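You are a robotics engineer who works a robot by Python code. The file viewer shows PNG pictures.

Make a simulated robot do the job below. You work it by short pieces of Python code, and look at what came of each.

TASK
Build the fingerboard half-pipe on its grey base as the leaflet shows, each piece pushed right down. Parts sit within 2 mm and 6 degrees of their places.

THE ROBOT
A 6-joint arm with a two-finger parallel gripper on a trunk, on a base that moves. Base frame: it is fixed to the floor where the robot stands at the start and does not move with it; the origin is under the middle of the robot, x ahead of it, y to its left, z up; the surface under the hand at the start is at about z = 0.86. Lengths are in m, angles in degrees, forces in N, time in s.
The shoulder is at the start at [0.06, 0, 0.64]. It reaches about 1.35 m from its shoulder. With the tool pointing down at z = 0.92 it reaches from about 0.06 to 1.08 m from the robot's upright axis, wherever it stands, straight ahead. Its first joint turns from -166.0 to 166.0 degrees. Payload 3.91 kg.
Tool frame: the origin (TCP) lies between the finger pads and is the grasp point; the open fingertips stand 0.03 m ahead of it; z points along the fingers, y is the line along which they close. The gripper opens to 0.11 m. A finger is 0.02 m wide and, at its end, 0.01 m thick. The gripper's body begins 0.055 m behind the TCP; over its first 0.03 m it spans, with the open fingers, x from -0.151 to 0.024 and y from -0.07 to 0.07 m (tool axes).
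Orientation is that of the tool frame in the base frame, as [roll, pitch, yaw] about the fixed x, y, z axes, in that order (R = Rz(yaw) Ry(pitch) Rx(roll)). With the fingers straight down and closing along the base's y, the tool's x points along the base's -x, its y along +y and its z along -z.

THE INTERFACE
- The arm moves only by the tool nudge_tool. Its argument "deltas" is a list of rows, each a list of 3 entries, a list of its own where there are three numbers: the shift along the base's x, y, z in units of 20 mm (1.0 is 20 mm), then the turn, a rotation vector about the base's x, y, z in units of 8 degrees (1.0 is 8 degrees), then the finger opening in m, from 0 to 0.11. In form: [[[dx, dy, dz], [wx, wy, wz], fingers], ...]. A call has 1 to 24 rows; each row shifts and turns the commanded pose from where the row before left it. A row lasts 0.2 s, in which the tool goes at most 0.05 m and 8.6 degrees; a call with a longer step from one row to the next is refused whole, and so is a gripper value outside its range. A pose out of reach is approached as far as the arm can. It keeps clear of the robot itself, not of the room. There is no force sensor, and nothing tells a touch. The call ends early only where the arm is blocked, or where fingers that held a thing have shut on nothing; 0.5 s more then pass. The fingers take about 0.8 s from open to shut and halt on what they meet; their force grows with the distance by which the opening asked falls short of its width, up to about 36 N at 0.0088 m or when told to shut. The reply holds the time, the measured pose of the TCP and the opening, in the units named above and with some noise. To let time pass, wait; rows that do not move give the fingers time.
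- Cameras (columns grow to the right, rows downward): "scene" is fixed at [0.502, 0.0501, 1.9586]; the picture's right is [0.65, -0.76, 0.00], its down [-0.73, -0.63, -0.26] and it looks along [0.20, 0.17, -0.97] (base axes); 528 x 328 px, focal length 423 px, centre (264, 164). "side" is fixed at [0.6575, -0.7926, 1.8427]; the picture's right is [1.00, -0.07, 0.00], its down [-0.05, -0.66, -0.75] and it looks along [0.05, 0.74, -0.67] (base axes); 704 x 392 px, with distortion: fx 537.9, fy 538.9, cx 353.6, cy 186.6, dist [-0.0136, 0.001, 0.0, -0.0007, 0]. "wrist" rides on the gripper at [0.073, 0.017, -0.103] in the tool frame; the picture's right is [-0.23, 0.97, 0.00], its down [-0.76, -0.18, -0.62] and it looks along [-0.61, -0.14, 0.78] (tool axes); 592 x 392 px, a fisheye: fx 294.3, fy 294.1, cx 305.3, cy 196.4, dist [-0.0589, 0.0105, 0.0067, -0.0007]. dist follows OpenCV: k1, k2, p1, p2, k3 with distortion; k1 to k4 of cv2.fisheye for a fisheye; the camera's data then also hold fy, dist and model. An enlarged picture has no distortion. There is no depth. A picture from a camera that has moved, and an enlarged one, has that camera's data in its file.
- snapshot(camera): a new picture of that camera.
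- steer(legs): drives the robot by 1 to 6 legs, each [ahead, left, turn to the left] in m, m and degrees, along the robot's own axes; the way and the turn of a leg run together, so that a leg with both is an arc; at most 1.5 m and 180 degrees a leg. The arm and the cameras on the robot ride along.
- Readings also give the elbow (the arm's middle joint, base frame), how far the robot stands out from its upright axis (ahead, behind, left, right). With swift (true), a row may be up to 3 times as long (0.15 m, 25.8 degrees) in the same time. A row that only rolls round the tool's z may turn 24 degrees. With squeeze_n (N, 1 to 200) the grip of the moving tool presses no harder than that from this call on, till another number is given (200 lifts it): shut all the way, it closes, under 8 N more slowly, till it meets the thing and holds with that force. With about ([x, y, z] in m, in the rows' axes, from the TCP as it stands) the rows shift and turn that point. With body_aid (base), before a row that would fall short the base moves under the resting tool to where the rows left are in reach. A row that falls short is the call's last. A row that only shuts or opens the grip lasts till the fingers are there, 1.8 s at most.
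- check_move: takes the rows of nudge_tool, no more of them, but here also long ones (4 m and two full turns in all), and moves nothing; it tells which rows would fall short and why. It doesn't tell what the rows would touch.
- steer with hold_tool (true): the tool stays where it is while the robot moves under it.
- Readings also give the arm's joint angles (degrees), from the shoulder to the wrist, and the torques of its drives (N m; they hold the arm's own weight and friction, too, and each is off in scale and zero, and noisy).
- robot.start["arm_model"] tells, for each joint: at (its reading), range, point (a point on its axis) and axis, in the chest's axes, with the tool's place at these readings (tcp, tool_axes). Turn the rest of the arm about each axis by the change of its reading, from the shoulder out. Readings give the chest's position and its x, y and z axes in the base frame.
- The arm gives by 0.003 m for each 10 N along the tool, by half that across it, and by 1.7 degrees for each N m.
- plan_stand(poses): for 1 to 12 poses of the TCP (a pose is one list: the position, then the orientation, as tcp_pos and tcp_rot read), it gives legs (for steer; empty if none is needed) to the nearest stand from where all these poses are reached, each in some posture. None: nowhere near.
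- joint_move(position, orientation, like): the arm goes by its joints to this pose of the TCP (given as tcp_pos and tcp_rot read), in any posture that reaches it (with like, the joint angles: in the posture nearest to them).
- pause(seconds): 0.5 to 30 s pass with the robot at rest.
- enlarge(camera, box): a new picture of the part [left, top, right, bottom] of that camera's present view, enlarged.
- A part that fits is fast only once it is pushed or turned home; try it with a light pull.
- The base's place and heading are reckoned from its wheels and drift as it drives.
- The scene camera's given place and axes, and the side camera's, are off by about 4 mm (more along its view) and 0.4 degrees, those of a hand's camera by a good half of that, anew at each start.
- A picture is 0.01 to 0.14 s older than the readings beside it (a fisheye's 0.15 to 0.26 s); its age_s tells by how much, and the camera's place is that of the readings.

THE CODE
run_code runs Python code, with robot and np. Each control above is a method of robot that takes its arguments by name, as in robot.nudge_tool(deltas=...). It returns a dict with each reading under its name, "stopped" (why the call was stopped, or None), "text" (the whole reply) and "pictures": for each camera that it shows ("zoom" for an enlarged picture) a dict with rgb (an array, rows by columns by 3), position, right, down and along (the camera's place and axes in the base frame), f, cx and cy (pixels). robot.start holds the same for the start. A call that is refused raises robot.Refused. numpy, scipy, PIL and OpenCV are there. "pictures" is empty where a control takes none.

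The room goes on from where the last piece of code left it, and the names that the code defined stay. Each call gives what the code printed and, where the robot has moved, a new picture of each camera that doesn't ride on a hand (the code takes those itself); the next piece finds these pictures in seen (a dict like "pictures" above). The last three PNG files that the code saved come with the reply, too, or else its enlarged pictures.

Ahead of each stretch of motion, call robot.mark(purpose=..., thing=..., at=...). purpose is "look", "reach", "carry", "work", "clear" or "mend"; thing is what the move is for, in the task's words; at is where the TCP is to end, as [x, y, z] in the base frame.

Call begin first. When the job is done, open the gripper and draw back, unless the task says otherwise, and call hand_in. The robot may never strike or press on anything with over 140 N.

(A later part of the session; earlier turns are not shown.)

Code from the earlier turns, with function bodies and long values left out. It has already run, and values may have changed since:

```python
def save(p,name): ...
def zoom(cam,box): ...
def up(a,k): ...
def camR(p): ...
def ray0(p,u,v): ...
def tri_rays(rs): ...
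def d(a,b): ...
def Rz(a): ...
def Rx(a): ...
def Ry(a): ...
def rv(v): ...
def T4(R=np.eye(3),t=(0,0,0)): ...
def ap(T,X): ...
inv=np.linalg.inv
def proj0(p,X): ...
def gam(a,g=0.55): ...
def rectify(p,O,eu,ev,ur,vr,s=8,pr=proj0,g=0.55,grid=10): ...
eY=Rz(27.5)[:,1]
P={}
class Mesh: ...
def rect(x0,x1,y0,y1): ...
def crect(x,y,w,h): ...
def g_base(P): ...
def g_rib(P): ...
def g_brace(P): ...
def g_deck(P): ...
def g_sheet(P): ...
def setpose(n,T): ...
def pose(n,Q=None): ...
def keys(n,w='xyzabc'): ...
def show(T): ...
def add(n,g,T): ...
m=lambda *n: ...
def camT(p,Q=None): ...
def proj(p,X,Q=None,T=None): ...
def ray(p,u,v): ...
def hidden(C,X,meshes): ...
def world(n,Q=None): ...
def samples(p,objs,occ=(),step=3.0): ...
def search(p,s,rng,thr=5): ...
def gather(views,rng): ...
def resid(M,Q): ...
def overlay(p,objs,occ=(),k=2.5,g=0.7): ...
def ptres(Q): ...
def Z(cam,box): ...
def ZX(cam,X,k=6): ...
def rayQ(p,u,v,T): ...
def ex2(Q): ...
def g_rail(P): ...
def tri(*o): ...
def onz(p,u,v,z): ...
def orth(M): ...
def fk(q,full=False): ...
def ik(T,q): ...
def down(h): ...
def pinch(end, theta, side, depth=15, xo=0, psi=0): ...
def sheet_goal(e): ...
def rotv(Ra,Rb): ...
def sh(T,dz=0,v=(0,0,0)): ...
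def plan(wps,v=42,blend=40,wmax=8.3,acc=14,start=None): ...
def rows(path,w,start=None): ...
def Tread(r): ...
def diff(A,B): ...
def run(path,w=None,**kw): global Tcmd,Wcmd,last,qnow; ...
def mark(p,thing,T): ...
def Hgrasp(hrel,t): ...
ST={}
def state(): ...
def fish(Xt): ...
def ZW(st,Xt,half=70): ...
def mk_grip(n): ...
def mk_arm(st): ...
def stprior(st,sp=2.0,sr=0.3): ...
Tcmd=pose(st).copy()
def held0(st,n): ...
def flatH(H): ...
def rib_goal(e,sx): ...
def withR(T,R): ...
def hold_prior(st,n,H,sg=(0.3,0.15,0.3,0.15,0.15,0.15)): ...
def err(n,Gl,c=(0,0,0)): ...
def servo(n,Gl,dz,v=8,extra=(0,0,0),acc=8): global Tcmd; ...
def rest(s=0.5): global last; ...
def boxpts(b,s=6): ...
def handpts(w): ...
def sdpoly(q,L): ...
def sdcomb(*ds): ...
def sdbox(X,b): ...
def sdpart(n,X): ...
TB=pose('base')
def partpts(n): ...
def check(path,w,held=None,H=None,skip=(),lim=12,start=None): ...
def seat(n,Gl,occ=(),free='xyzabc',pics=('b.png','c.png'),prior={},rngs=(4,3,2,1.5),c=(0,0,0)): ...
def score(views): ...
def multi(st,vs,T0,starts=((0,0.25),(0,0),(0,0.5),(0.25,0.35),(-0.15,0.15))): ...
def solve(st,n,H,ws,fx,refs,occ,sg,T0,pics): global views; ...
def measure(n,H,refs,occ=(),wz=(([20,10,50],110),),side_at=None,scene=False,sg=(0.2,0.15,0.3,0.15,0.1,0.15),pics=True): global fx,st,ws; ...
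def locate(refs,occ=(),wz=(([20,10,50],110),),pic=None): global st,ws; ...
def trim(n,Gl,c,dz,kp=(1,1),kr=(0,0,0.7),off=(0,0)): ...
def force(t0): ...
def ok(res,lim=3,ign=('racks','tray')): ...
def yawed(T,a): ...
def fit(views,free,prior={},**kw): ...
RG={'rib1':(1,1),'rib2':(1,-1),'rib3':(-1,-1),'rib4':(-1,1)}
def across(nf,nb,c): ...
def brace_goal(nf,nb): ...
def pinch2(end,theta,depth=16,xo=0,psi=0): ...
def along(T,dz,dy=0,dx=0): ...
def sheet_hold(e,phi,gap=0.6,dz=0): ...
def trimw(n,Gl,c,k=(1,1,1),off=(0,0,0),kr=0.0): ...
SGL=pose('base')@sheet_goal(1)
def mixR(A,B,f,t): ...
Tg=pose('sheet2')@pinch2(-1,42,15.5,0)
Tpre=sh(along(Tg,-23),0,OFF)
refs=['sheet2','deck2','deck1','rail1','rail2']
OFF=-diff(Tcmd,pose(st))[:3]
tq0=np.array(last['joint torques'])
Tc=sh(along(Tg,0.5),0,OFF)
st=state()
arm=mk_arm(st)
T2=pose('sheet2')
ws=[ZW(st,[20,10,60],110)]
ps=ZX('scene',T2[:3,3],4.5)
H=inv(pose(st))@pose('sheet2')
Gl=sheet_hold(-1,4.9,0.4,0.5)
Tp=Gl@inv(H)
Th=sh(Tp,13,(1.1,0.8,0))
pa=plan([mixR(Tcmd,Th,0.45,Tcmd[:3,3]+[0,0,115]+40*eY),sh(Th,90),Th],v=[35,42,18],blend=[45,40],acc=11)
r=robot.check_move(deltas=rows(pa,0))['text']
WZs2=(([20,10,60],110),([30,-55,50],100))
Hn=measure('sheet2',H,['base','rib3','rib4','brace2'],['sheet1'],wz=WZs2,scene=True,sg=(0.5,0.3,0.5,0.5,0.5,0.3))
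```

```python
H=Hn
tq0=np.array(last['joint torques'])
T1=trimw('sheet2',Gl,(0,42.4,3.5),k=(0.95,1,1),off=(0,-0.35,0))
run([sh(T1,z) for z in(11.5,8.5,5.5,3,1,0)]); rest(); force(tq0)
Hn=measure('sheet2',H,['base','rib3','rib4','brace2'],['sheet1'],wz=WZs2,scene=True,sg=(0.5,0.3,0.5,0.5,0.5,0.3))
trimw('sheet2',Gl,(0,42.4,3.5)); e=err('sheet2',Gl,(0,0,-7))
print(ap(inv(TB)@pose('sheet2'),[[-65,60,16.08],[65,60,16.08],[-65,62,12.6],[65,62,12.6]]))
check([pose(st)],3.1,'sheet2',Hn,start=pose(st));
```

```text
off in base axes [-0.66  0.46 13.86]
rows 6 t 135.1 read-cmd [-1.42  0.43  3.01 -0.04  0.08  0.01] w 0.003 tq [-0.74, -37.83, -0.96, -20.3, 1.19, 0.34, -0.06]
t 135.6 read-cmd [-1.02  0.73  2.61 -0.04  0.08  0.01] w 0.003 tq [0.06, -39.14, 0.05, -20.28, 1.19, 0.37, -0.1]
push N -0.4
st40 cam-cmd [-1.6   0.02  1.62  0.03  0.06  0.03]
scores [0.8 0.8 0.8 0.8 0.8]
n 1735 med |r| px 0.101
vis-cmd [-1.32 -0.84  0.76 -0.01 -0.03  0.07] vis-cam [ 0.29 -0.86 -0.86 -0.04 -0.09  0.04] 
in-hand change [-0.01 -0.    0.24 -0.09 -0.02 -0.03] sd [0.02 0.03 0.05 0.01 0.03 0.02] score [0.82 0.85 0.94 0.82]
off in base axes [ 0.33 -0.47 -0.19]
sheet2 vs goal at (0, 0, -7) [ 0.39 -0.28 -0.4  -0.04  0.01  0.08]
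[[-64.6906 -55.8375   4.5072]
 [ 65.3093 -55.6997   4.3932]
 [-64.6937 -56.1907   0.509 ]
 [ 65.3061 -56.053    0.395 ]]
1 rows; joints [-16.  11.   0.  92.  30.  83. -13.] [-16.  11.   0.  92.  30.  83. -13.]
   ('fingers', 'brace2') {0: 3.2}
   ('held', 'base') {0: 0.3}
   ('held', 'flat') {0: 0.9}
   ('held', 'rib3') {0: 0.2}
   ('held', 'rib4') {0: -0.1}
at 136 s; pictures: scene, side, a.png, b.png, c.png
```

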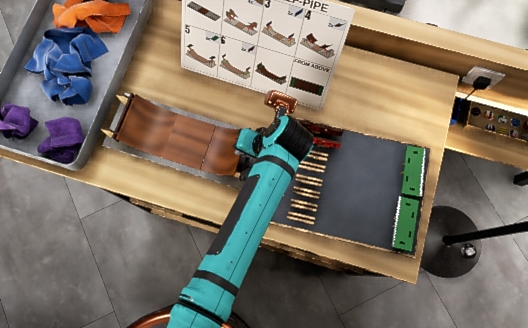

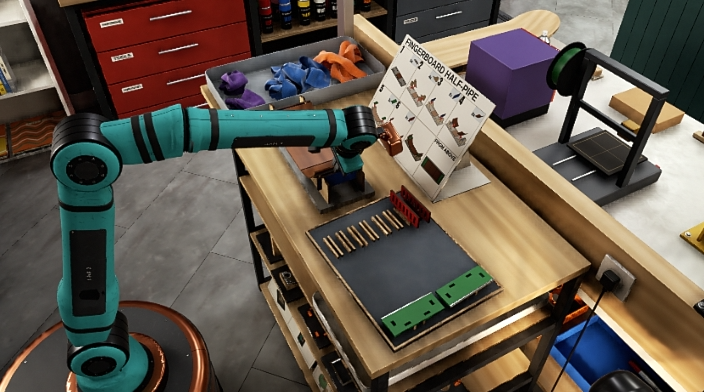

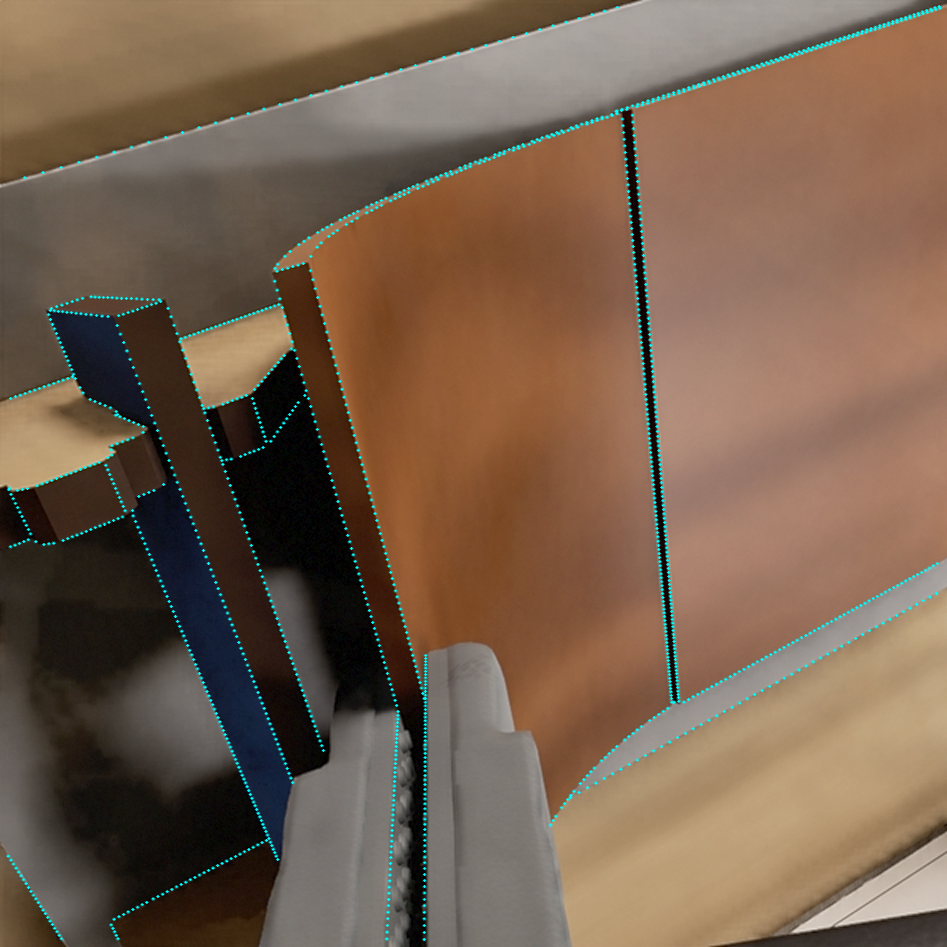

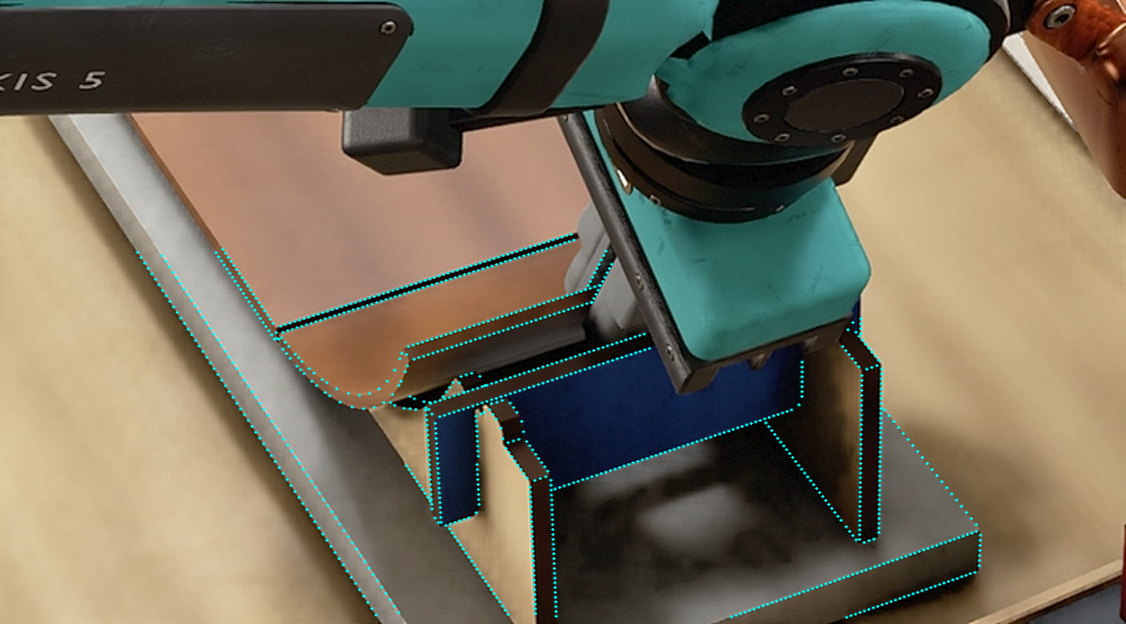

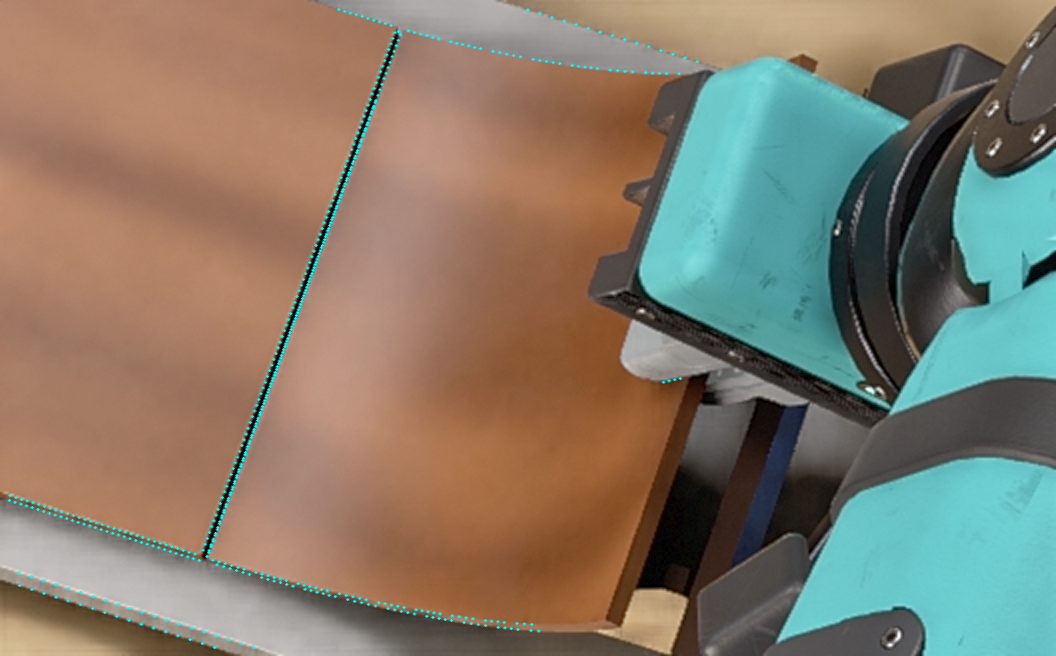

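```python
Tr=T1.copy()
mark('clear','second curved sheet',along(Tr,-35))
run([Tr,along(Tr,-2),along(Tr,-6),along(Tr,-11),along(Tr,-16),along(Tr,-22),along(Tr,-30),along(Tr,-35)],7.5); force(tq0)
SGR=pose('base')@sheet_goal(-1); setpose('sheet2',SGR)
locate(['base','rib3','rib4','brace2'],['sheet2','sheet1'],wz=WZs2); arm=mk_arm(st)
fx=seat('sheet2',SGR,[st,arm],rngs=(7,5,3,2,1.5))
print(ap(inv(TB)@pose('sheet2'),[[-65,60,16.08],[65,60,16.08],[-65,-60,16.08],[65,-60,16.08]]))
save(overlay(ws[0],['sheet2'],[st,'base'],k=1.6),'a.png')
for n in('deck2','deck1'):
    T=pose(n); seat(n,T,[],free='xyzc',pics=())
```

```text
rows 8 t 137.9 read-cmd [ 0.56  0.97  2.73 -0.04  0.08  0.01] w 0.0077 tq [-0.11, -38.76, -0.46, -20.16, 1.16, 0.43, -0.06]
push N -0.0
st41 cam-cmd [-0.32 -0.26  1.4  -0.1   0.05  0.04]
scores [0.61 0.61 0.61 0.61 0.61]
vis-cmd [-2.04  0.78  0.5  -0.33 -0.15 -0.04] vis-cam [-1.71  1.04 -0.91 -0.22 -0.21 -0.08]
n 437 med |r| px 0.093
sheet2 vs goal at (0, 0, 0) [ 0.31  0.52 -0.19  0.31  0.08  0.01]
[[ -64.6804  -54.5212    5.9846]
 [  65.3194  -54.5959    5.8168]
 [ -64.6637 -158.7644   65.4266]
 [  65.3362 -158.8391   65.2589]]
n 703 med |r| px 0.139
deck2 vs goal at (0, 0, 0) [-0.01  0.02 -0.02  0.    0.    0.  ]
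n 774 med |r| px 0.098
deck1 vs goal at (0, 0, 0) [ 0.02 -0.02 -0.01  0.    0.   -0.01]
at 138 s; pictures: scene, side, b.png, c.png, a.png
```

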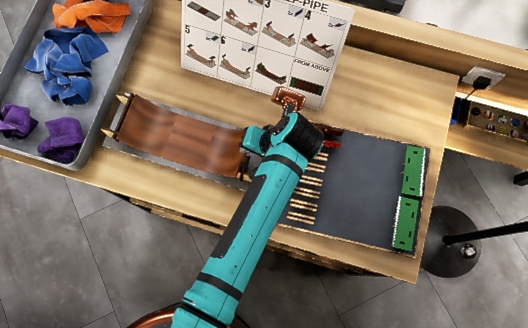

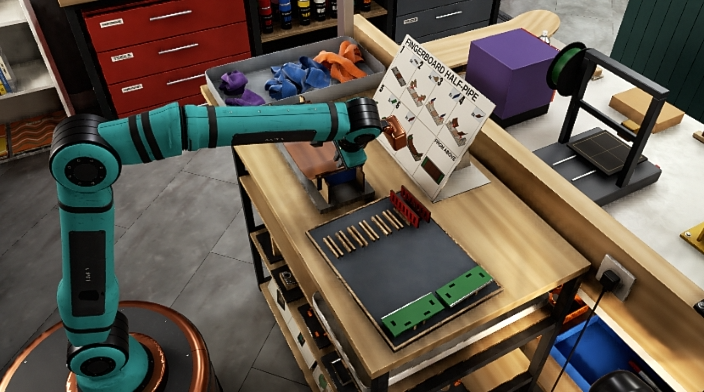

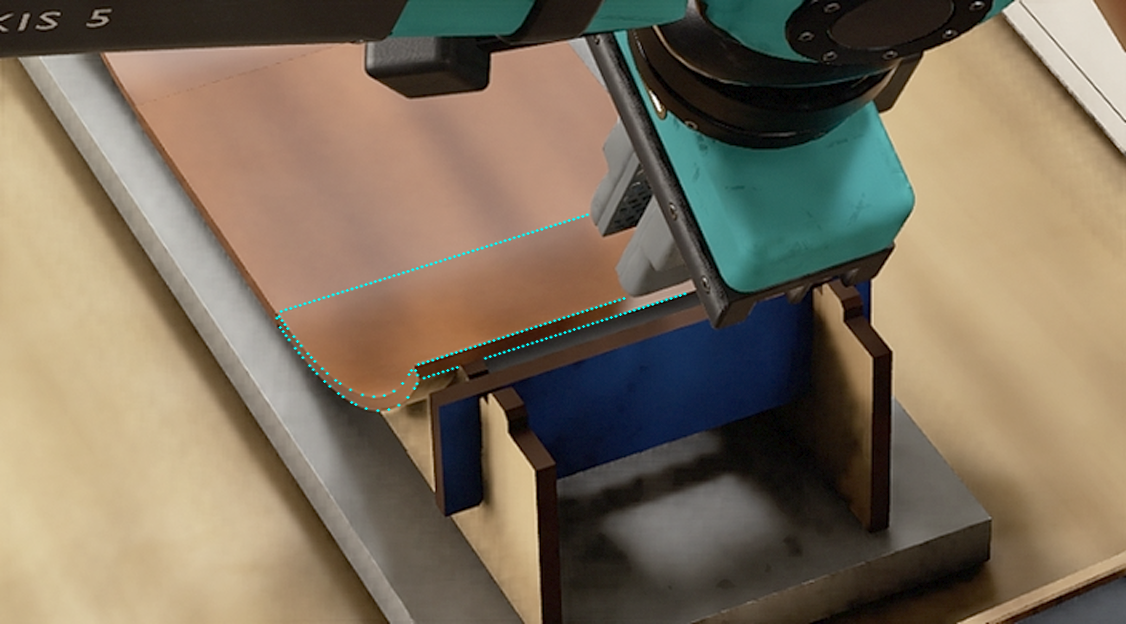

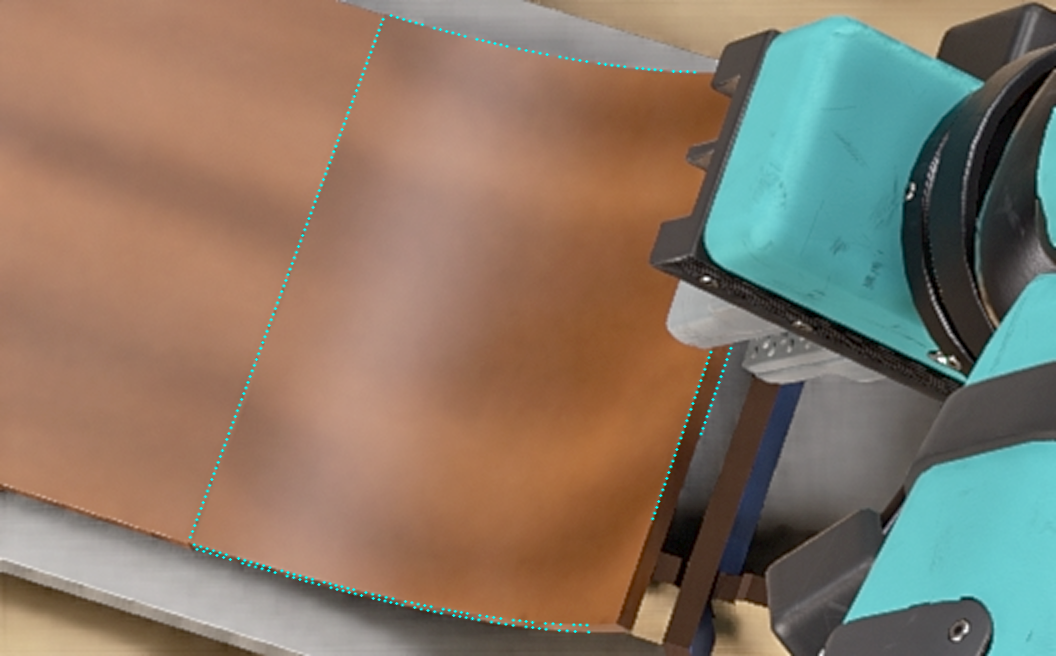

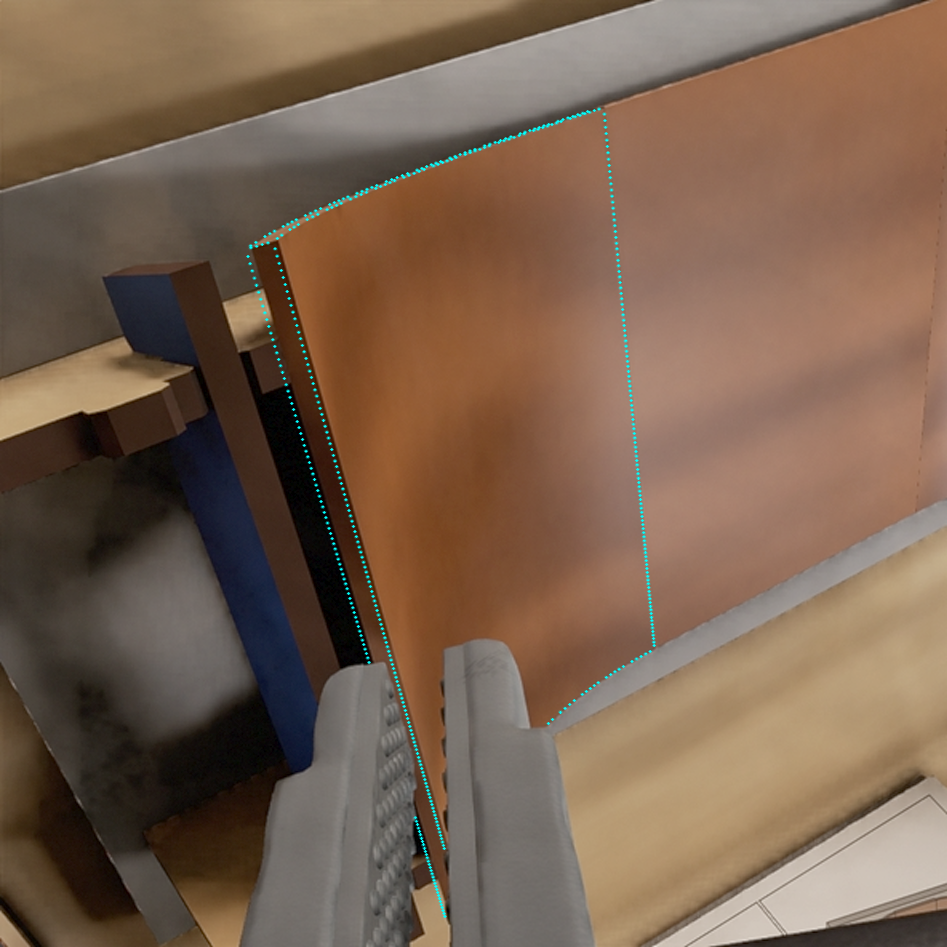

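```python
def deck_grasp(n,depth=4.4):
    T=pose(n); return T@Hgrasp(0 if T[0,0]>0 else 180,[0,25.4,30-depth])
Tg=deck_grasp('deck2'); OFF=np.array([0.8,0.6,-0.3]); Tpre=sh(Tg,16,OFF)
pa=plan([along(Tcmd,-45),sh(Tpre,65),Tpre],v=[30,44,20],blend=[30,35],acc=13)
w=np.minimum(68,7.5+10*np.arange(1,len(pa)+1))
ok(check(pa,w,lim=15),6)
mark('reach','first green deck',Tg)
run(pa,w); rest()
T2=pose('deck2')
WZd=(([10,0,45],120),([60,10,50],100))
locate(['deck2','deck1'],wz=WZd,pic='a.png'); arm=mk_arm(st)
seat('deck2',T2,[st,arm],free='xyc');
```

```text
17 rows; joints [-14.  11.   0.  56.   0.  86. -35.] [  5.  32.   0.  89.  30.  94. -12.]
   ('fingers', 'deck2') {16: 13.4}
rows 17 t 142.5 read-cmd [ 0.02  0.85  2.7  -0.05  0.09 -0.22] w 0.0678 tq [-0.19, -58.76, -0.82, -19.96, 0.42, 0.23, -0.03]
t 143.0 read-cmd [ 0.02  0.95  2.7  -0.05  0.09 -0.22] w 0.0678 tq [0.42, -59.35, -0.75, -19.71, 0.56, 0.24, 0.07]
st42 cam-cmd [-1.49  1.13  1.14  0.18  0.1  -0.17]
scores [0.83 0.83 0.83 0.83 0.83]
vis-cmd [-1.18 -0.02  1.63  0.34  0.06 -0.12] vis-cam [ 0.31 -1.16  0.49  0.16 -0.04  0.05]
n 253 med |r| px 0.152
deck2 vs goal at (0, 0, 0) [-0.02 -0.02  0.    0.    0.   -0.01]
at 143 s; pictures: scene, side, a.png, b.png, c.png
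```

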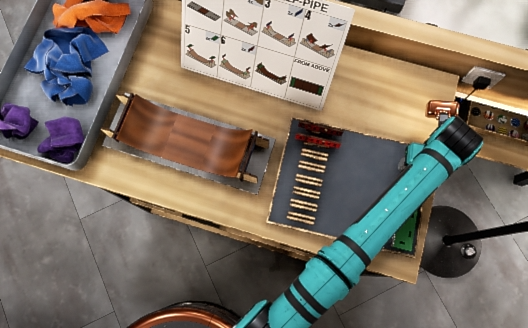

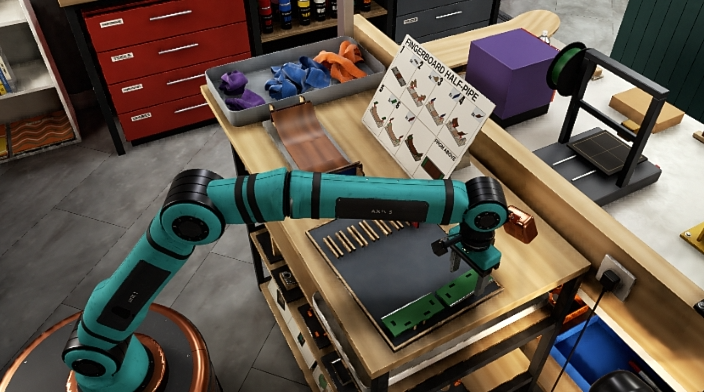

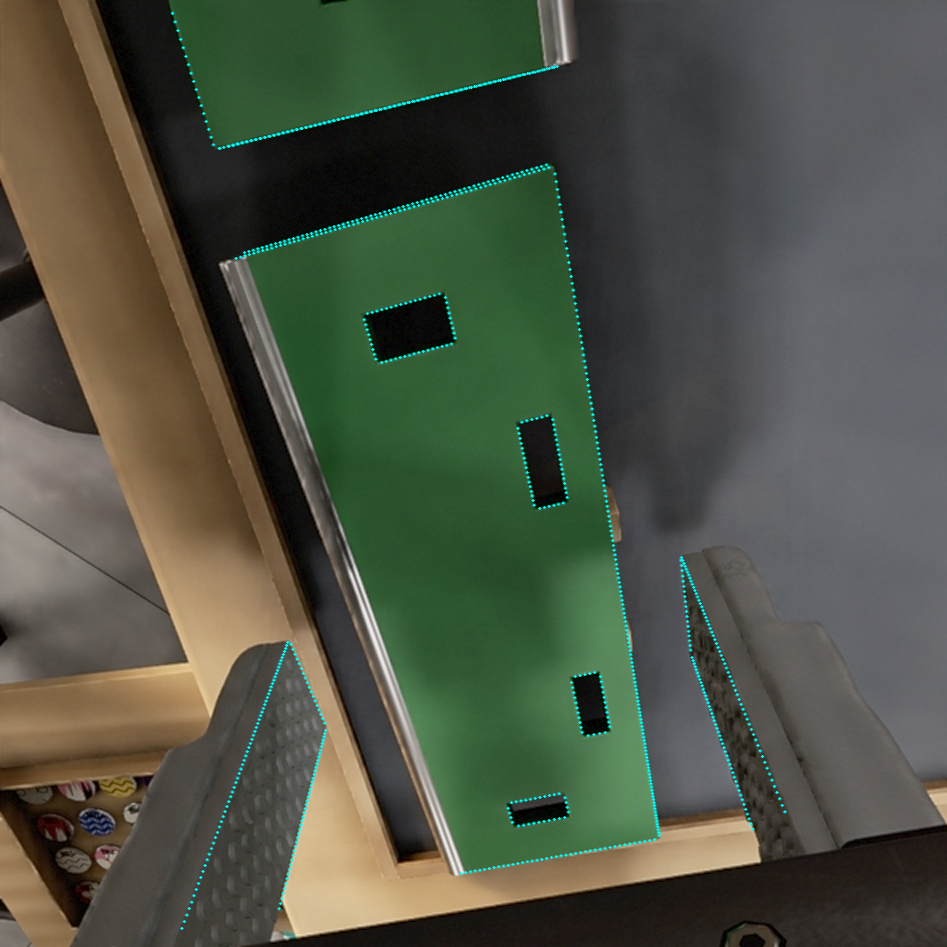

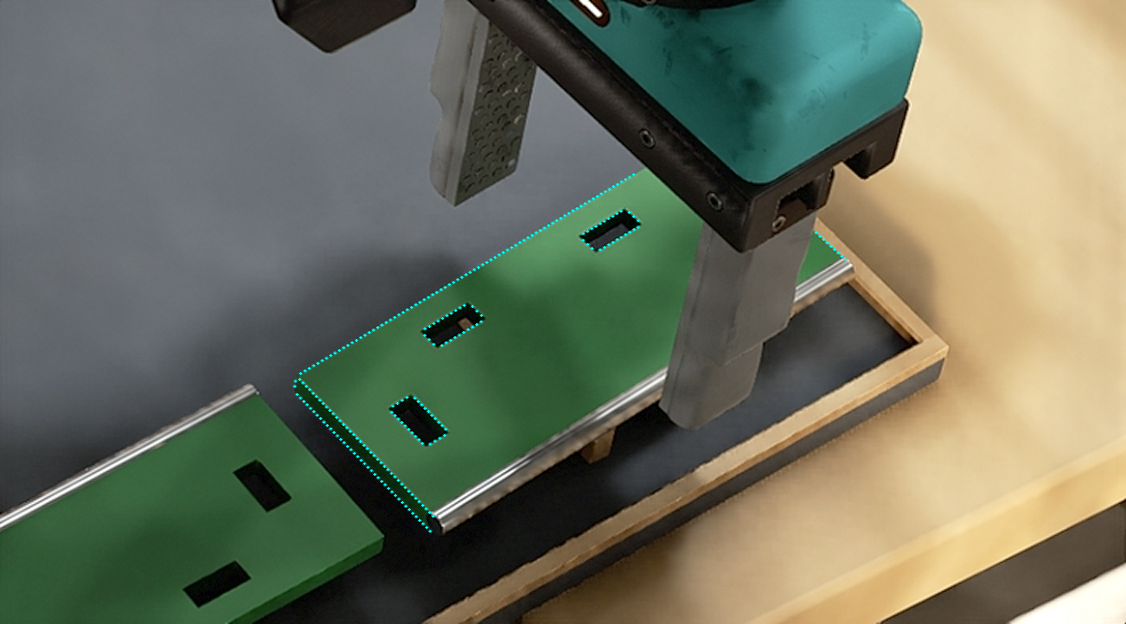

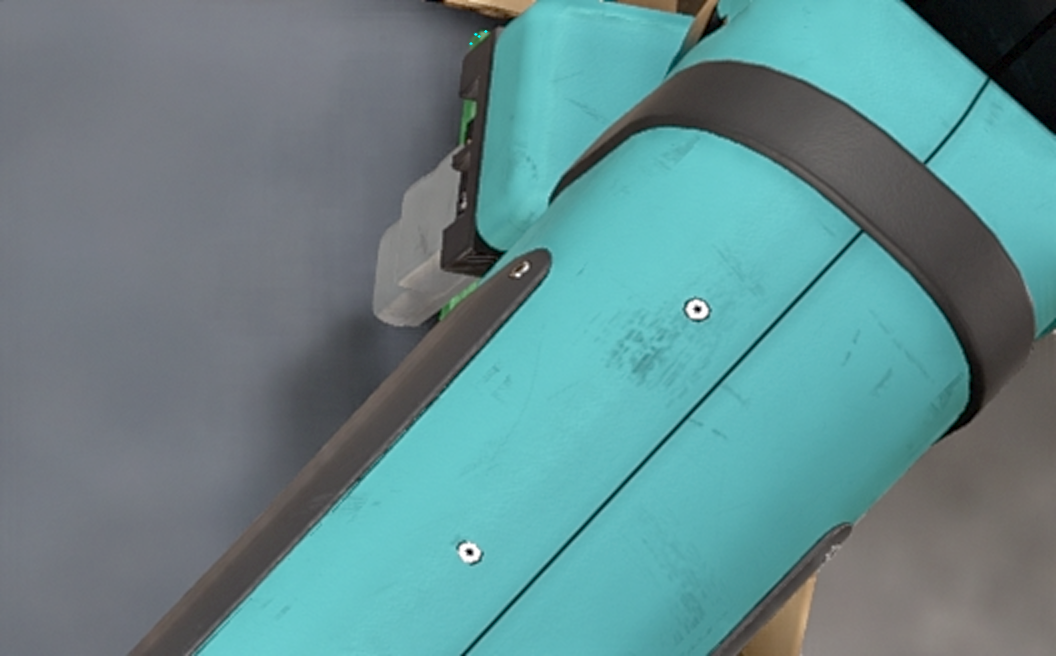

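```python
pd=ZX('side',Tg[:3,3]+[0,0,-10])
fit([(q,['deck2','deck1'],[st]) for q in ws]+[(pd,[st],['deck2'])],keys(st),stprior(st,1.5,0.2),rngs=(3,2,1.5))
OFF=-diff(Tcmd,pose(st))[:3]; print(diff(Tcmd,pose(st)))
save(overlay(pd,[st],k=1.6),'c.png')
tq0=np.array(last['joint torques'])
Tc=sh(deck_grasp('deck2',4.5),0,OFF)
pa=plan([Tc],v=9,acc=6); run(pa+[Tc,Tc],[68]*len(pa)+[62,0]); force(tq0)
T2=pose('deck2')
locate(['deck1'],['deck2'],wz=WZd); arm=mk_arm(st); pd=ZX('side',Tg[:3,3]+[0,0,-25])
fit([(q,['deck2','deck1'],[st]) for q in ws]+[(pd,['deck2',st],[])],keys(st)+keys('deck2'),stprior(st,1.5,0.2),rngs=(5,3,2,1.5))
err('deck2',T2); print(show(inv(pose('deck2'))@pose(st)))
save(overlay(ws[0],[st,'deck2'],k=1.6),'a.png'); save(overlay(pd,[st,'deck2'],k=1.6),'b.png')
```

```text
n 889 med |r| px 0.217
[-1.16  0.01  1.65  0.31  0.08 -0.13]
rows 6 t 145.4 read-cmd [-0.05  0.33  3.15 -0.01  0.22 -0.21] w 0.0502 tq [0.47, -60.51, -0.89, -19.98, 0.35, 0.5, -0.12]
push N -1.1
st43 cam-cmd [-0.4   1.05  0.81  0.09  0.06 -0.1 ]
scores [0.83 0.83 0.83 0.83 0.83]
vis-cmd [-2.7   1.38  0.4   0.15  0.01 -0.09] vis-cam [-2.3   0.33 -0.41  0.06 -0.05  0.01]
n 927 med |r| px 0.175
deck2 vs goal at (0, 0, 0) [-0.16 -1.39 -1.79 -0.55 -0.01 -0.06]
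[   0.79   25.08   24.6  -179.53    0.05   -0.03]
at 145 s; pictures: scene, side, c.png, a.png, b.png
```

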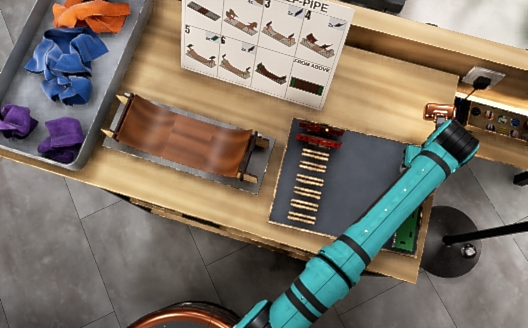

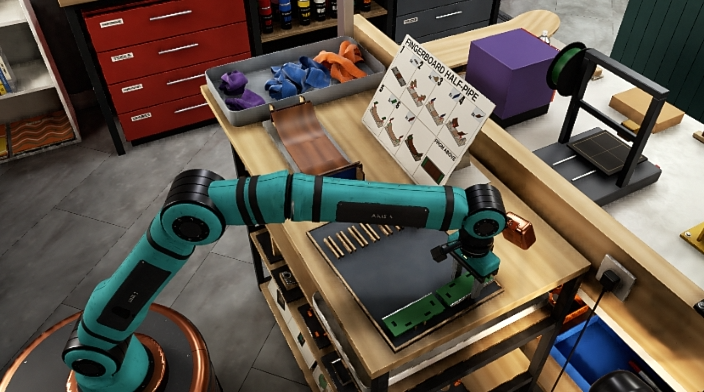

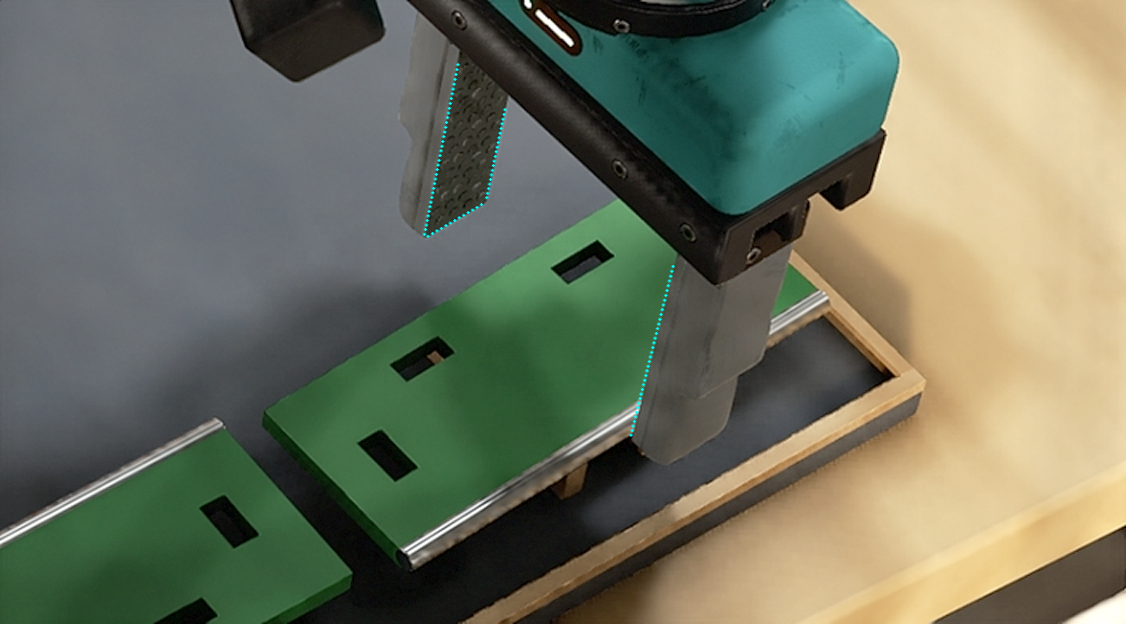

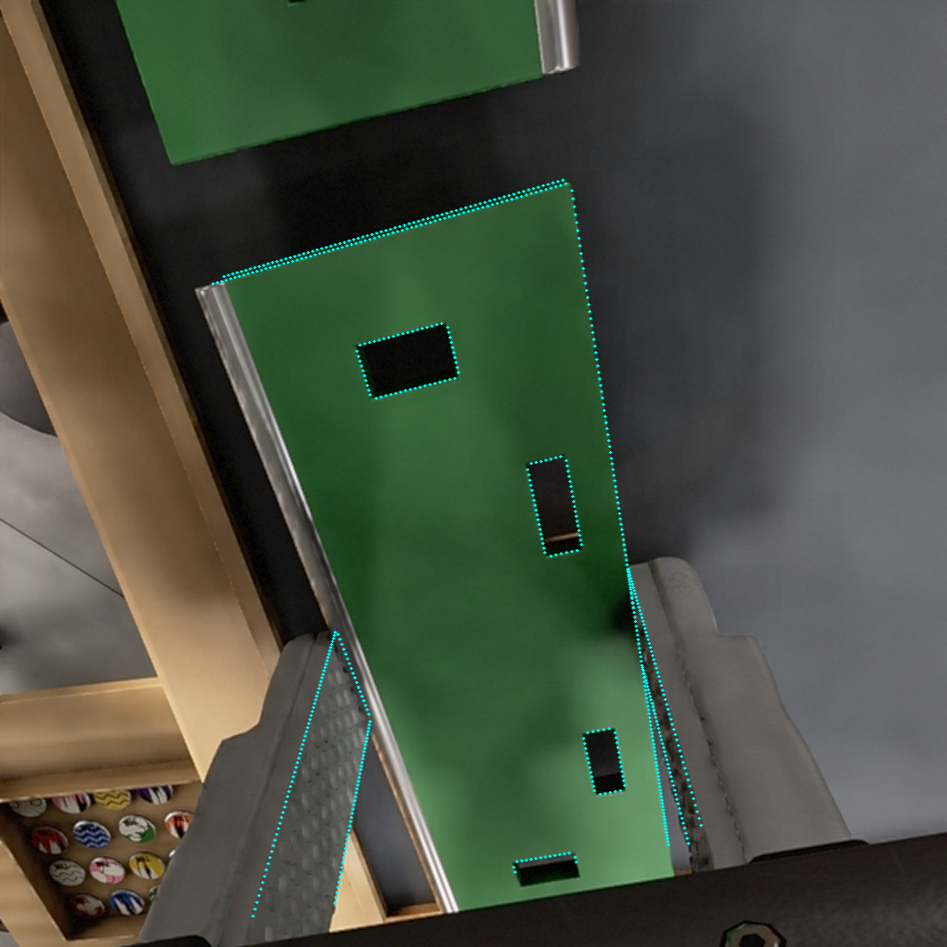

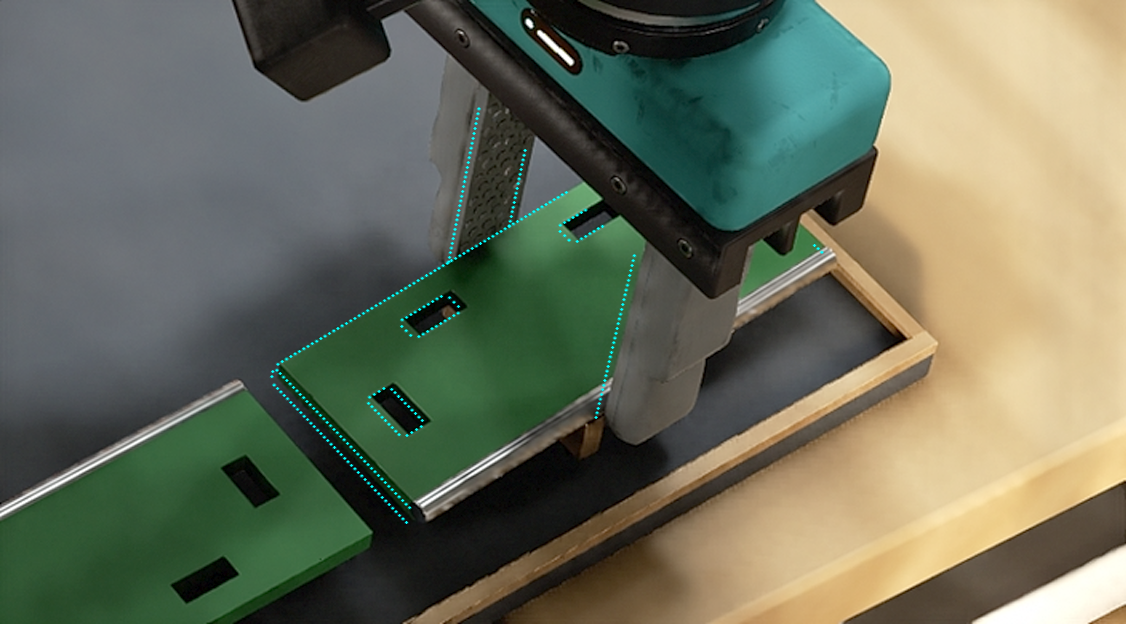

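```python
setpose('deck2',T2); setpose(st,sh(Tcmd,0,-OFF))
fit([(pd,['deck2'],[st])],keys('deck2','xyc'),rngs=(4,3,2,1.5))
multi(st,[(q,['deck2','deck1'],[st]) for q in ws],pose(st))
fit([(q,['deck2','deck1'],[st]) for q in ws]+[(pd,['deck2',st],[])],keys(st)+keys('deck2'),stprior(st,1.5,0.2),rngs=(3,2,1.5))
err('deck2',T2); print(show(inv(pose('deck2'))@pose(st)),score([(pd,['deck2',st],[])]))
H=inv(pose(st))@pose('deck2')
for n in RG: seat(n,rib_goal(*RG[n]),[st,arm],pics=(),c=(0,23,64),prior={n+'.z':(P['base.z']-0.1,0.1),n+'.a':(0,0.05)})
def deck_goal(nf,nb,e):
    c,a,l=across(nf,nb,(0,23.07,70)); print('rib gap',round(l,2),'angle',round(a-P['base.c'],2)); return T4(Rz(a+(180 if e>0 else 0)),c)@T4(np.eye(3),[0,-25.46,0])
Gl=deck_goal('rib2','rib1',1); Tp=Gl@inv(H); check([Tp],50.2,'deck2',H,start=Tp,lim=5)
Th=sh(Tp,9,(1.3,0.7,0))
pa=plan([sh(Tcmd,20),sh(Tcmd,125),sh(Th,50),Th],v=[14,38,58,14],blend=[5,60,34],acc=14)
res=check(pa,50.2,'deck2',H,lim=25)
```

```text
n 209 med |r| px 0.122
scores [0.54 0.54 0.54 0.54 0.54]
n 1072 med |r| px 0.18
deck2 vs goal at (0, 0, 0) [-0.08  0.34  1.47 -0.7  -0.02 -0.06]
[   0.77   25.16   24.55 -179.69    0.03   -0.03] 0.7996071178945348
n 122 med |r| px 0.132
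rib1 vs goal at (0, 23, 64) [ 0.05 -0.65 -0.08  0.    0.09  0.19]
n 121 med |r| px 0.124
rib2 vs goal at (0, 23, 64) [-0.37 -0.56 -0.07  0.01  0.01 -0.08]
n 90 med |r| px 0.217
rib3 vs goal at (0, 23, 64) [ 0.01 -0.25 -0.1   0.01  0.04  0.08]
n 96 med |r| px 0.228
rib4 vs goal at (0, 23, 64) [-0.11 -0.18 -0.1   0.   -0.01  0.29]
rib gap 99.57 angle 0.05
1 rows; joints [-51.  18.   0.  78.  -0.  84.  28.] [-51.  18.   0.  78.  -0.  84.  28.]
   ('fingers', 'sheet1') {0: -0.8}
   ('held', 'rib1') {0: 0.2}
   ('held', 'rib2') {0: 0.2}
   ('held', 'brace1') {0: 0.3}
   ('held', 'sheet1') {0: 2.3}
25 rows; joints [-51.  14.   0.  52.  -0.  85. -35.] [ 5. 32.  0. 78.  0. 97. 28.]
   ('fingers', 'table') {0: 23.9}
   ('fingers', 'tray') {0: 17.1}
   ('fingers', 'rimR') {0: 13.2, 1: 23.3}
   ('held', 'table') {0: 23.5}
   ('held', 'tray') {0: 16.7}
   ('held', 'rimR') {0: 17.0}
   ('held', 'deck1') {0: 12.4, 1: 14.2}
   ('held', 'rib1') {22: 23.7, 23: 10.0, 24: 3.3}
   ('held', 'rib2') {22: 23.6, 23: 10.0, 24: 3.3}
   ('fingers', 'brace1') {23: 17.4, 24: 11.3}
   ('fingers', 'sheet1') {23: 14.5, 24: 7.8}
   ('held', 'brace1') {23: 15.9, 24: 9.2}
   ('held', 'sheet1') {23: 15.1, 24: 9.2}
at 145 s; pictures: 396_zoom.png, 397_zoom.png, 398_zoom.png
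```

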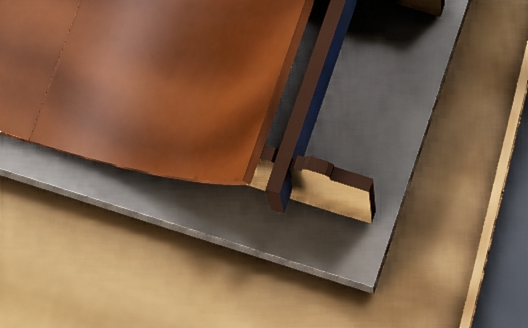

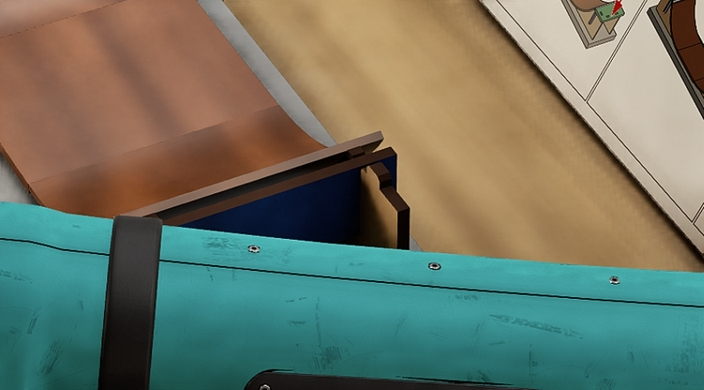

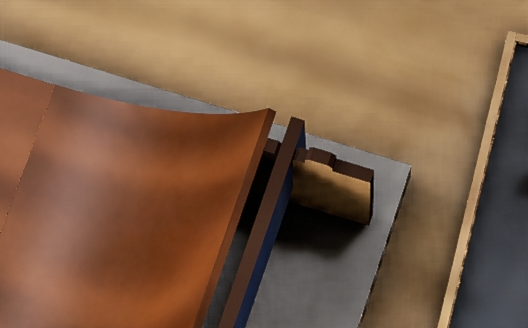

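```python
pa=plan([sh(Tcmd,20),sh(Tcmd,120),sh(Th,48),Th],v=[15,38,62,14],blend=[5,60,34],acc=14)
ok(check(pa,50.2,'deck2',H,lim=8),2.5)
mark('carry','first green deck',Tp)
run(pa,0,swift=True); rest()
SGd=(0.5,0.3,0.7,0.7,0.5,0.2)
refsL=['base','rib1','rib2','brace1','sheet1']
Hn=measure('deck2',H,refsL,wz=WZd,scene=True,sg=SGd)
e=err('deck2',Gl,(0,25.46,-6))
```

```text
24 rows; joints [-51.  14.   0.  52.  -0.  85. -35.] [ 5. 32.  0. 78.  0. 96. 28.]
   ('held', 'rib1') {23: 3.3}
   ('held', 'rib2') {23: 3.3}
   ('fingers', 'sheet1') {23: 7.8}
rows 24 t 151.4 read-cmd [-0.41  1.92  2.84  0.01  0.26  0.35] w 0.0497 tq [-0.27, -47.77, -0.67, -19.87, 0.33, 0.26, -0.04]
t 151.9 read-cmd [-0.41  2.02  2.84  0.01  0.26  0.35] w 0.0497 tq [-0.24, -47.96, -0.47, -20.52, 0.28, 0.23, -0.03]
st44 cam-cmd [-1.05  1.32  1.67  0.03  0.16  0.21]
scores [0.71 0.71 0.71 0.71 0.71]
n 1316 med |r| px 0.167
vis-cmd [-0.91  0.06  2.07  0.54  0.23  0.28] vis-cam [ 0.13 -1.27  0.4   0.51  0.08  0.06] 
in-hand change [-0.07  0.06  0.1   0.07  0.09 -0.01] sd [0.03 0.04 0.05 0.17 0.05 0.03] score [0.67 0.67 0.85 0.88]
deck2 vs goal at (0, 25.46, -6) [-0.71 -0.91 10.96 -0.52 -0.09  0.28]
at 152 s; pictures: scene, side, a.png, b.png, c.png
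```

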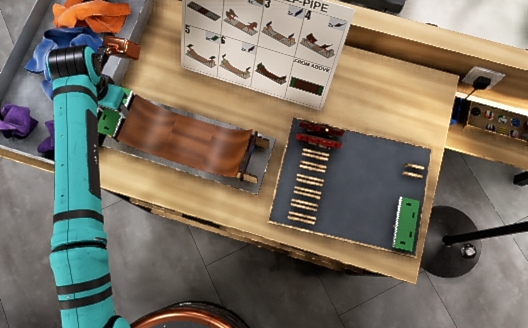

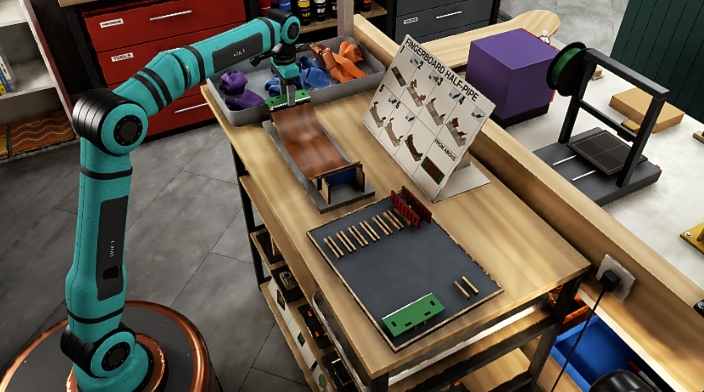

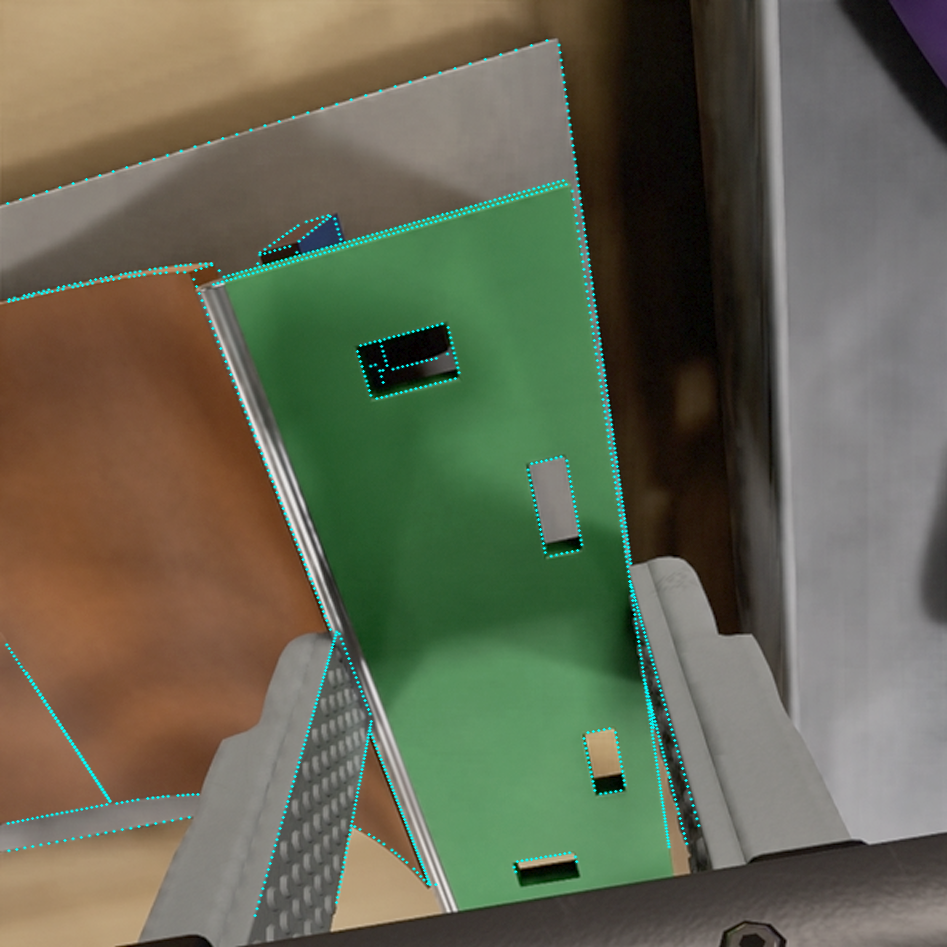

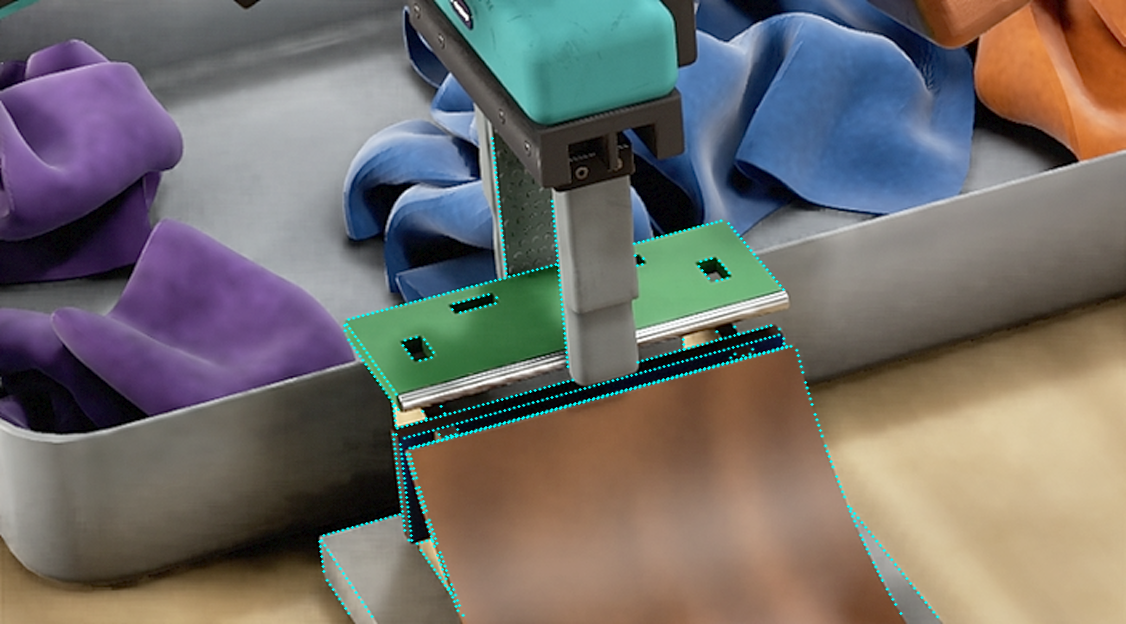

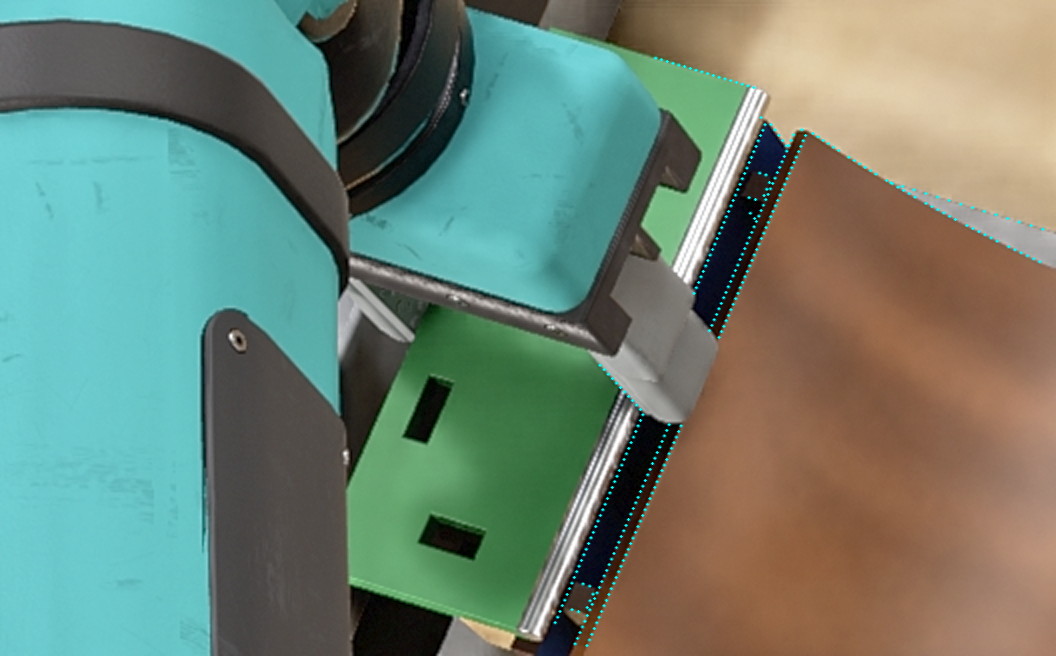

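```python
def refine(n,H,refs,loose,sg,occ=(),pic=True):
    global views
    arm=st+'arm'; occ=list(occ)
    views=[(p,refs+[n],[st]+occ) for p in ws]+[(p,[n]+loose,[r for r in refs if r not in loose]+occ+[st,arm]) for p in fx]
    pr=stprior(st,1.5,0.08); fr=keys(st)+keys(n)
    for o in loose:
        for k,s in zip(keys(o),(0.5,0.5,0.2,0.2,0.3,0.3)): pr[k]=(P[k],s); fr.append(k)
    sd=fit(views,fr,pr,rngs=(3,2,1.5,1.2),extra=hold_prior(st,n,H,sg))
    print('vis-cmd',diff(Tcmd,pose(st)),'vis-cam',diff(ST[st]['T'],pose(st)),'\nin-hand change',np.round(hold_prior(st,n,H,np.ones(6))(P),2),'sd',np.round([sd[k] for k in keys(n)],2),'score',np.round([score([v]) for v in views],2))
    if pic: save(overlay(ws[0],[st,n]+refs,occ,k=1.6),'a.png')
    return inv(pose(st))@pose(n)
def mk_arm(st):
    F,pts,axs=fk(ST[st]['q'],True); y=axs[5]; x=axs[4]; T=T4(orth(np.array([x,y,np.cross(x,y)]).T),pts[5])
    add(st+'arm',lambda P: Mesh().prism([[(48*np.cos(a),48*np.sin(a)) for a in np.radians(np.arange(0,360,45))]],-560,0,0,edges=False).prism([[(47*np.cos(a),47*np.sin(a)) for a in np.radians(np.arange(0,360,45))]],-50,50,1,edges=False).done(),T); return st+'arm'
mk_arm(st)
Hn=refine('deck2',H,refsL,['brace1','sheet1'],SGd)
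e=err('deck2',Gl,(0,25.46,-6))
err('brace1',pose('base')@T4(Rz(-90),[0,172,64])); err('sheet1',SGL)
```

```text
n 2097 med |r| px 0.151
vis-cmd [-1.02  0.79  1.5   0.17  0.19  0.25] vis-cam [ 0.02 -0.53 -0.18  0.14  0.03  0.04] 
in-hand change [-0.05  0.05 -0.11 -0.23  0.03 -0.04] sd [0.03 0.04 0.05 0.16 0.04 0.03] score [0.74 0.73 0.73 0.8 ]
deck2 vs goal at (0, 25.46, -6) [-0.83 -1.48 10.6  -0.46 -0.13  0.29]
brace1 vs goal at (0, 0, 0) [-0.83  0.29 -0.37 -0.05 -0.06  0.42]
sheet1 vs goal at (0, 0, 0) [ 0.18 -0.36 -0.29 -0.6   0.07 -0.01]
at 152 s; pictures: a.png
```

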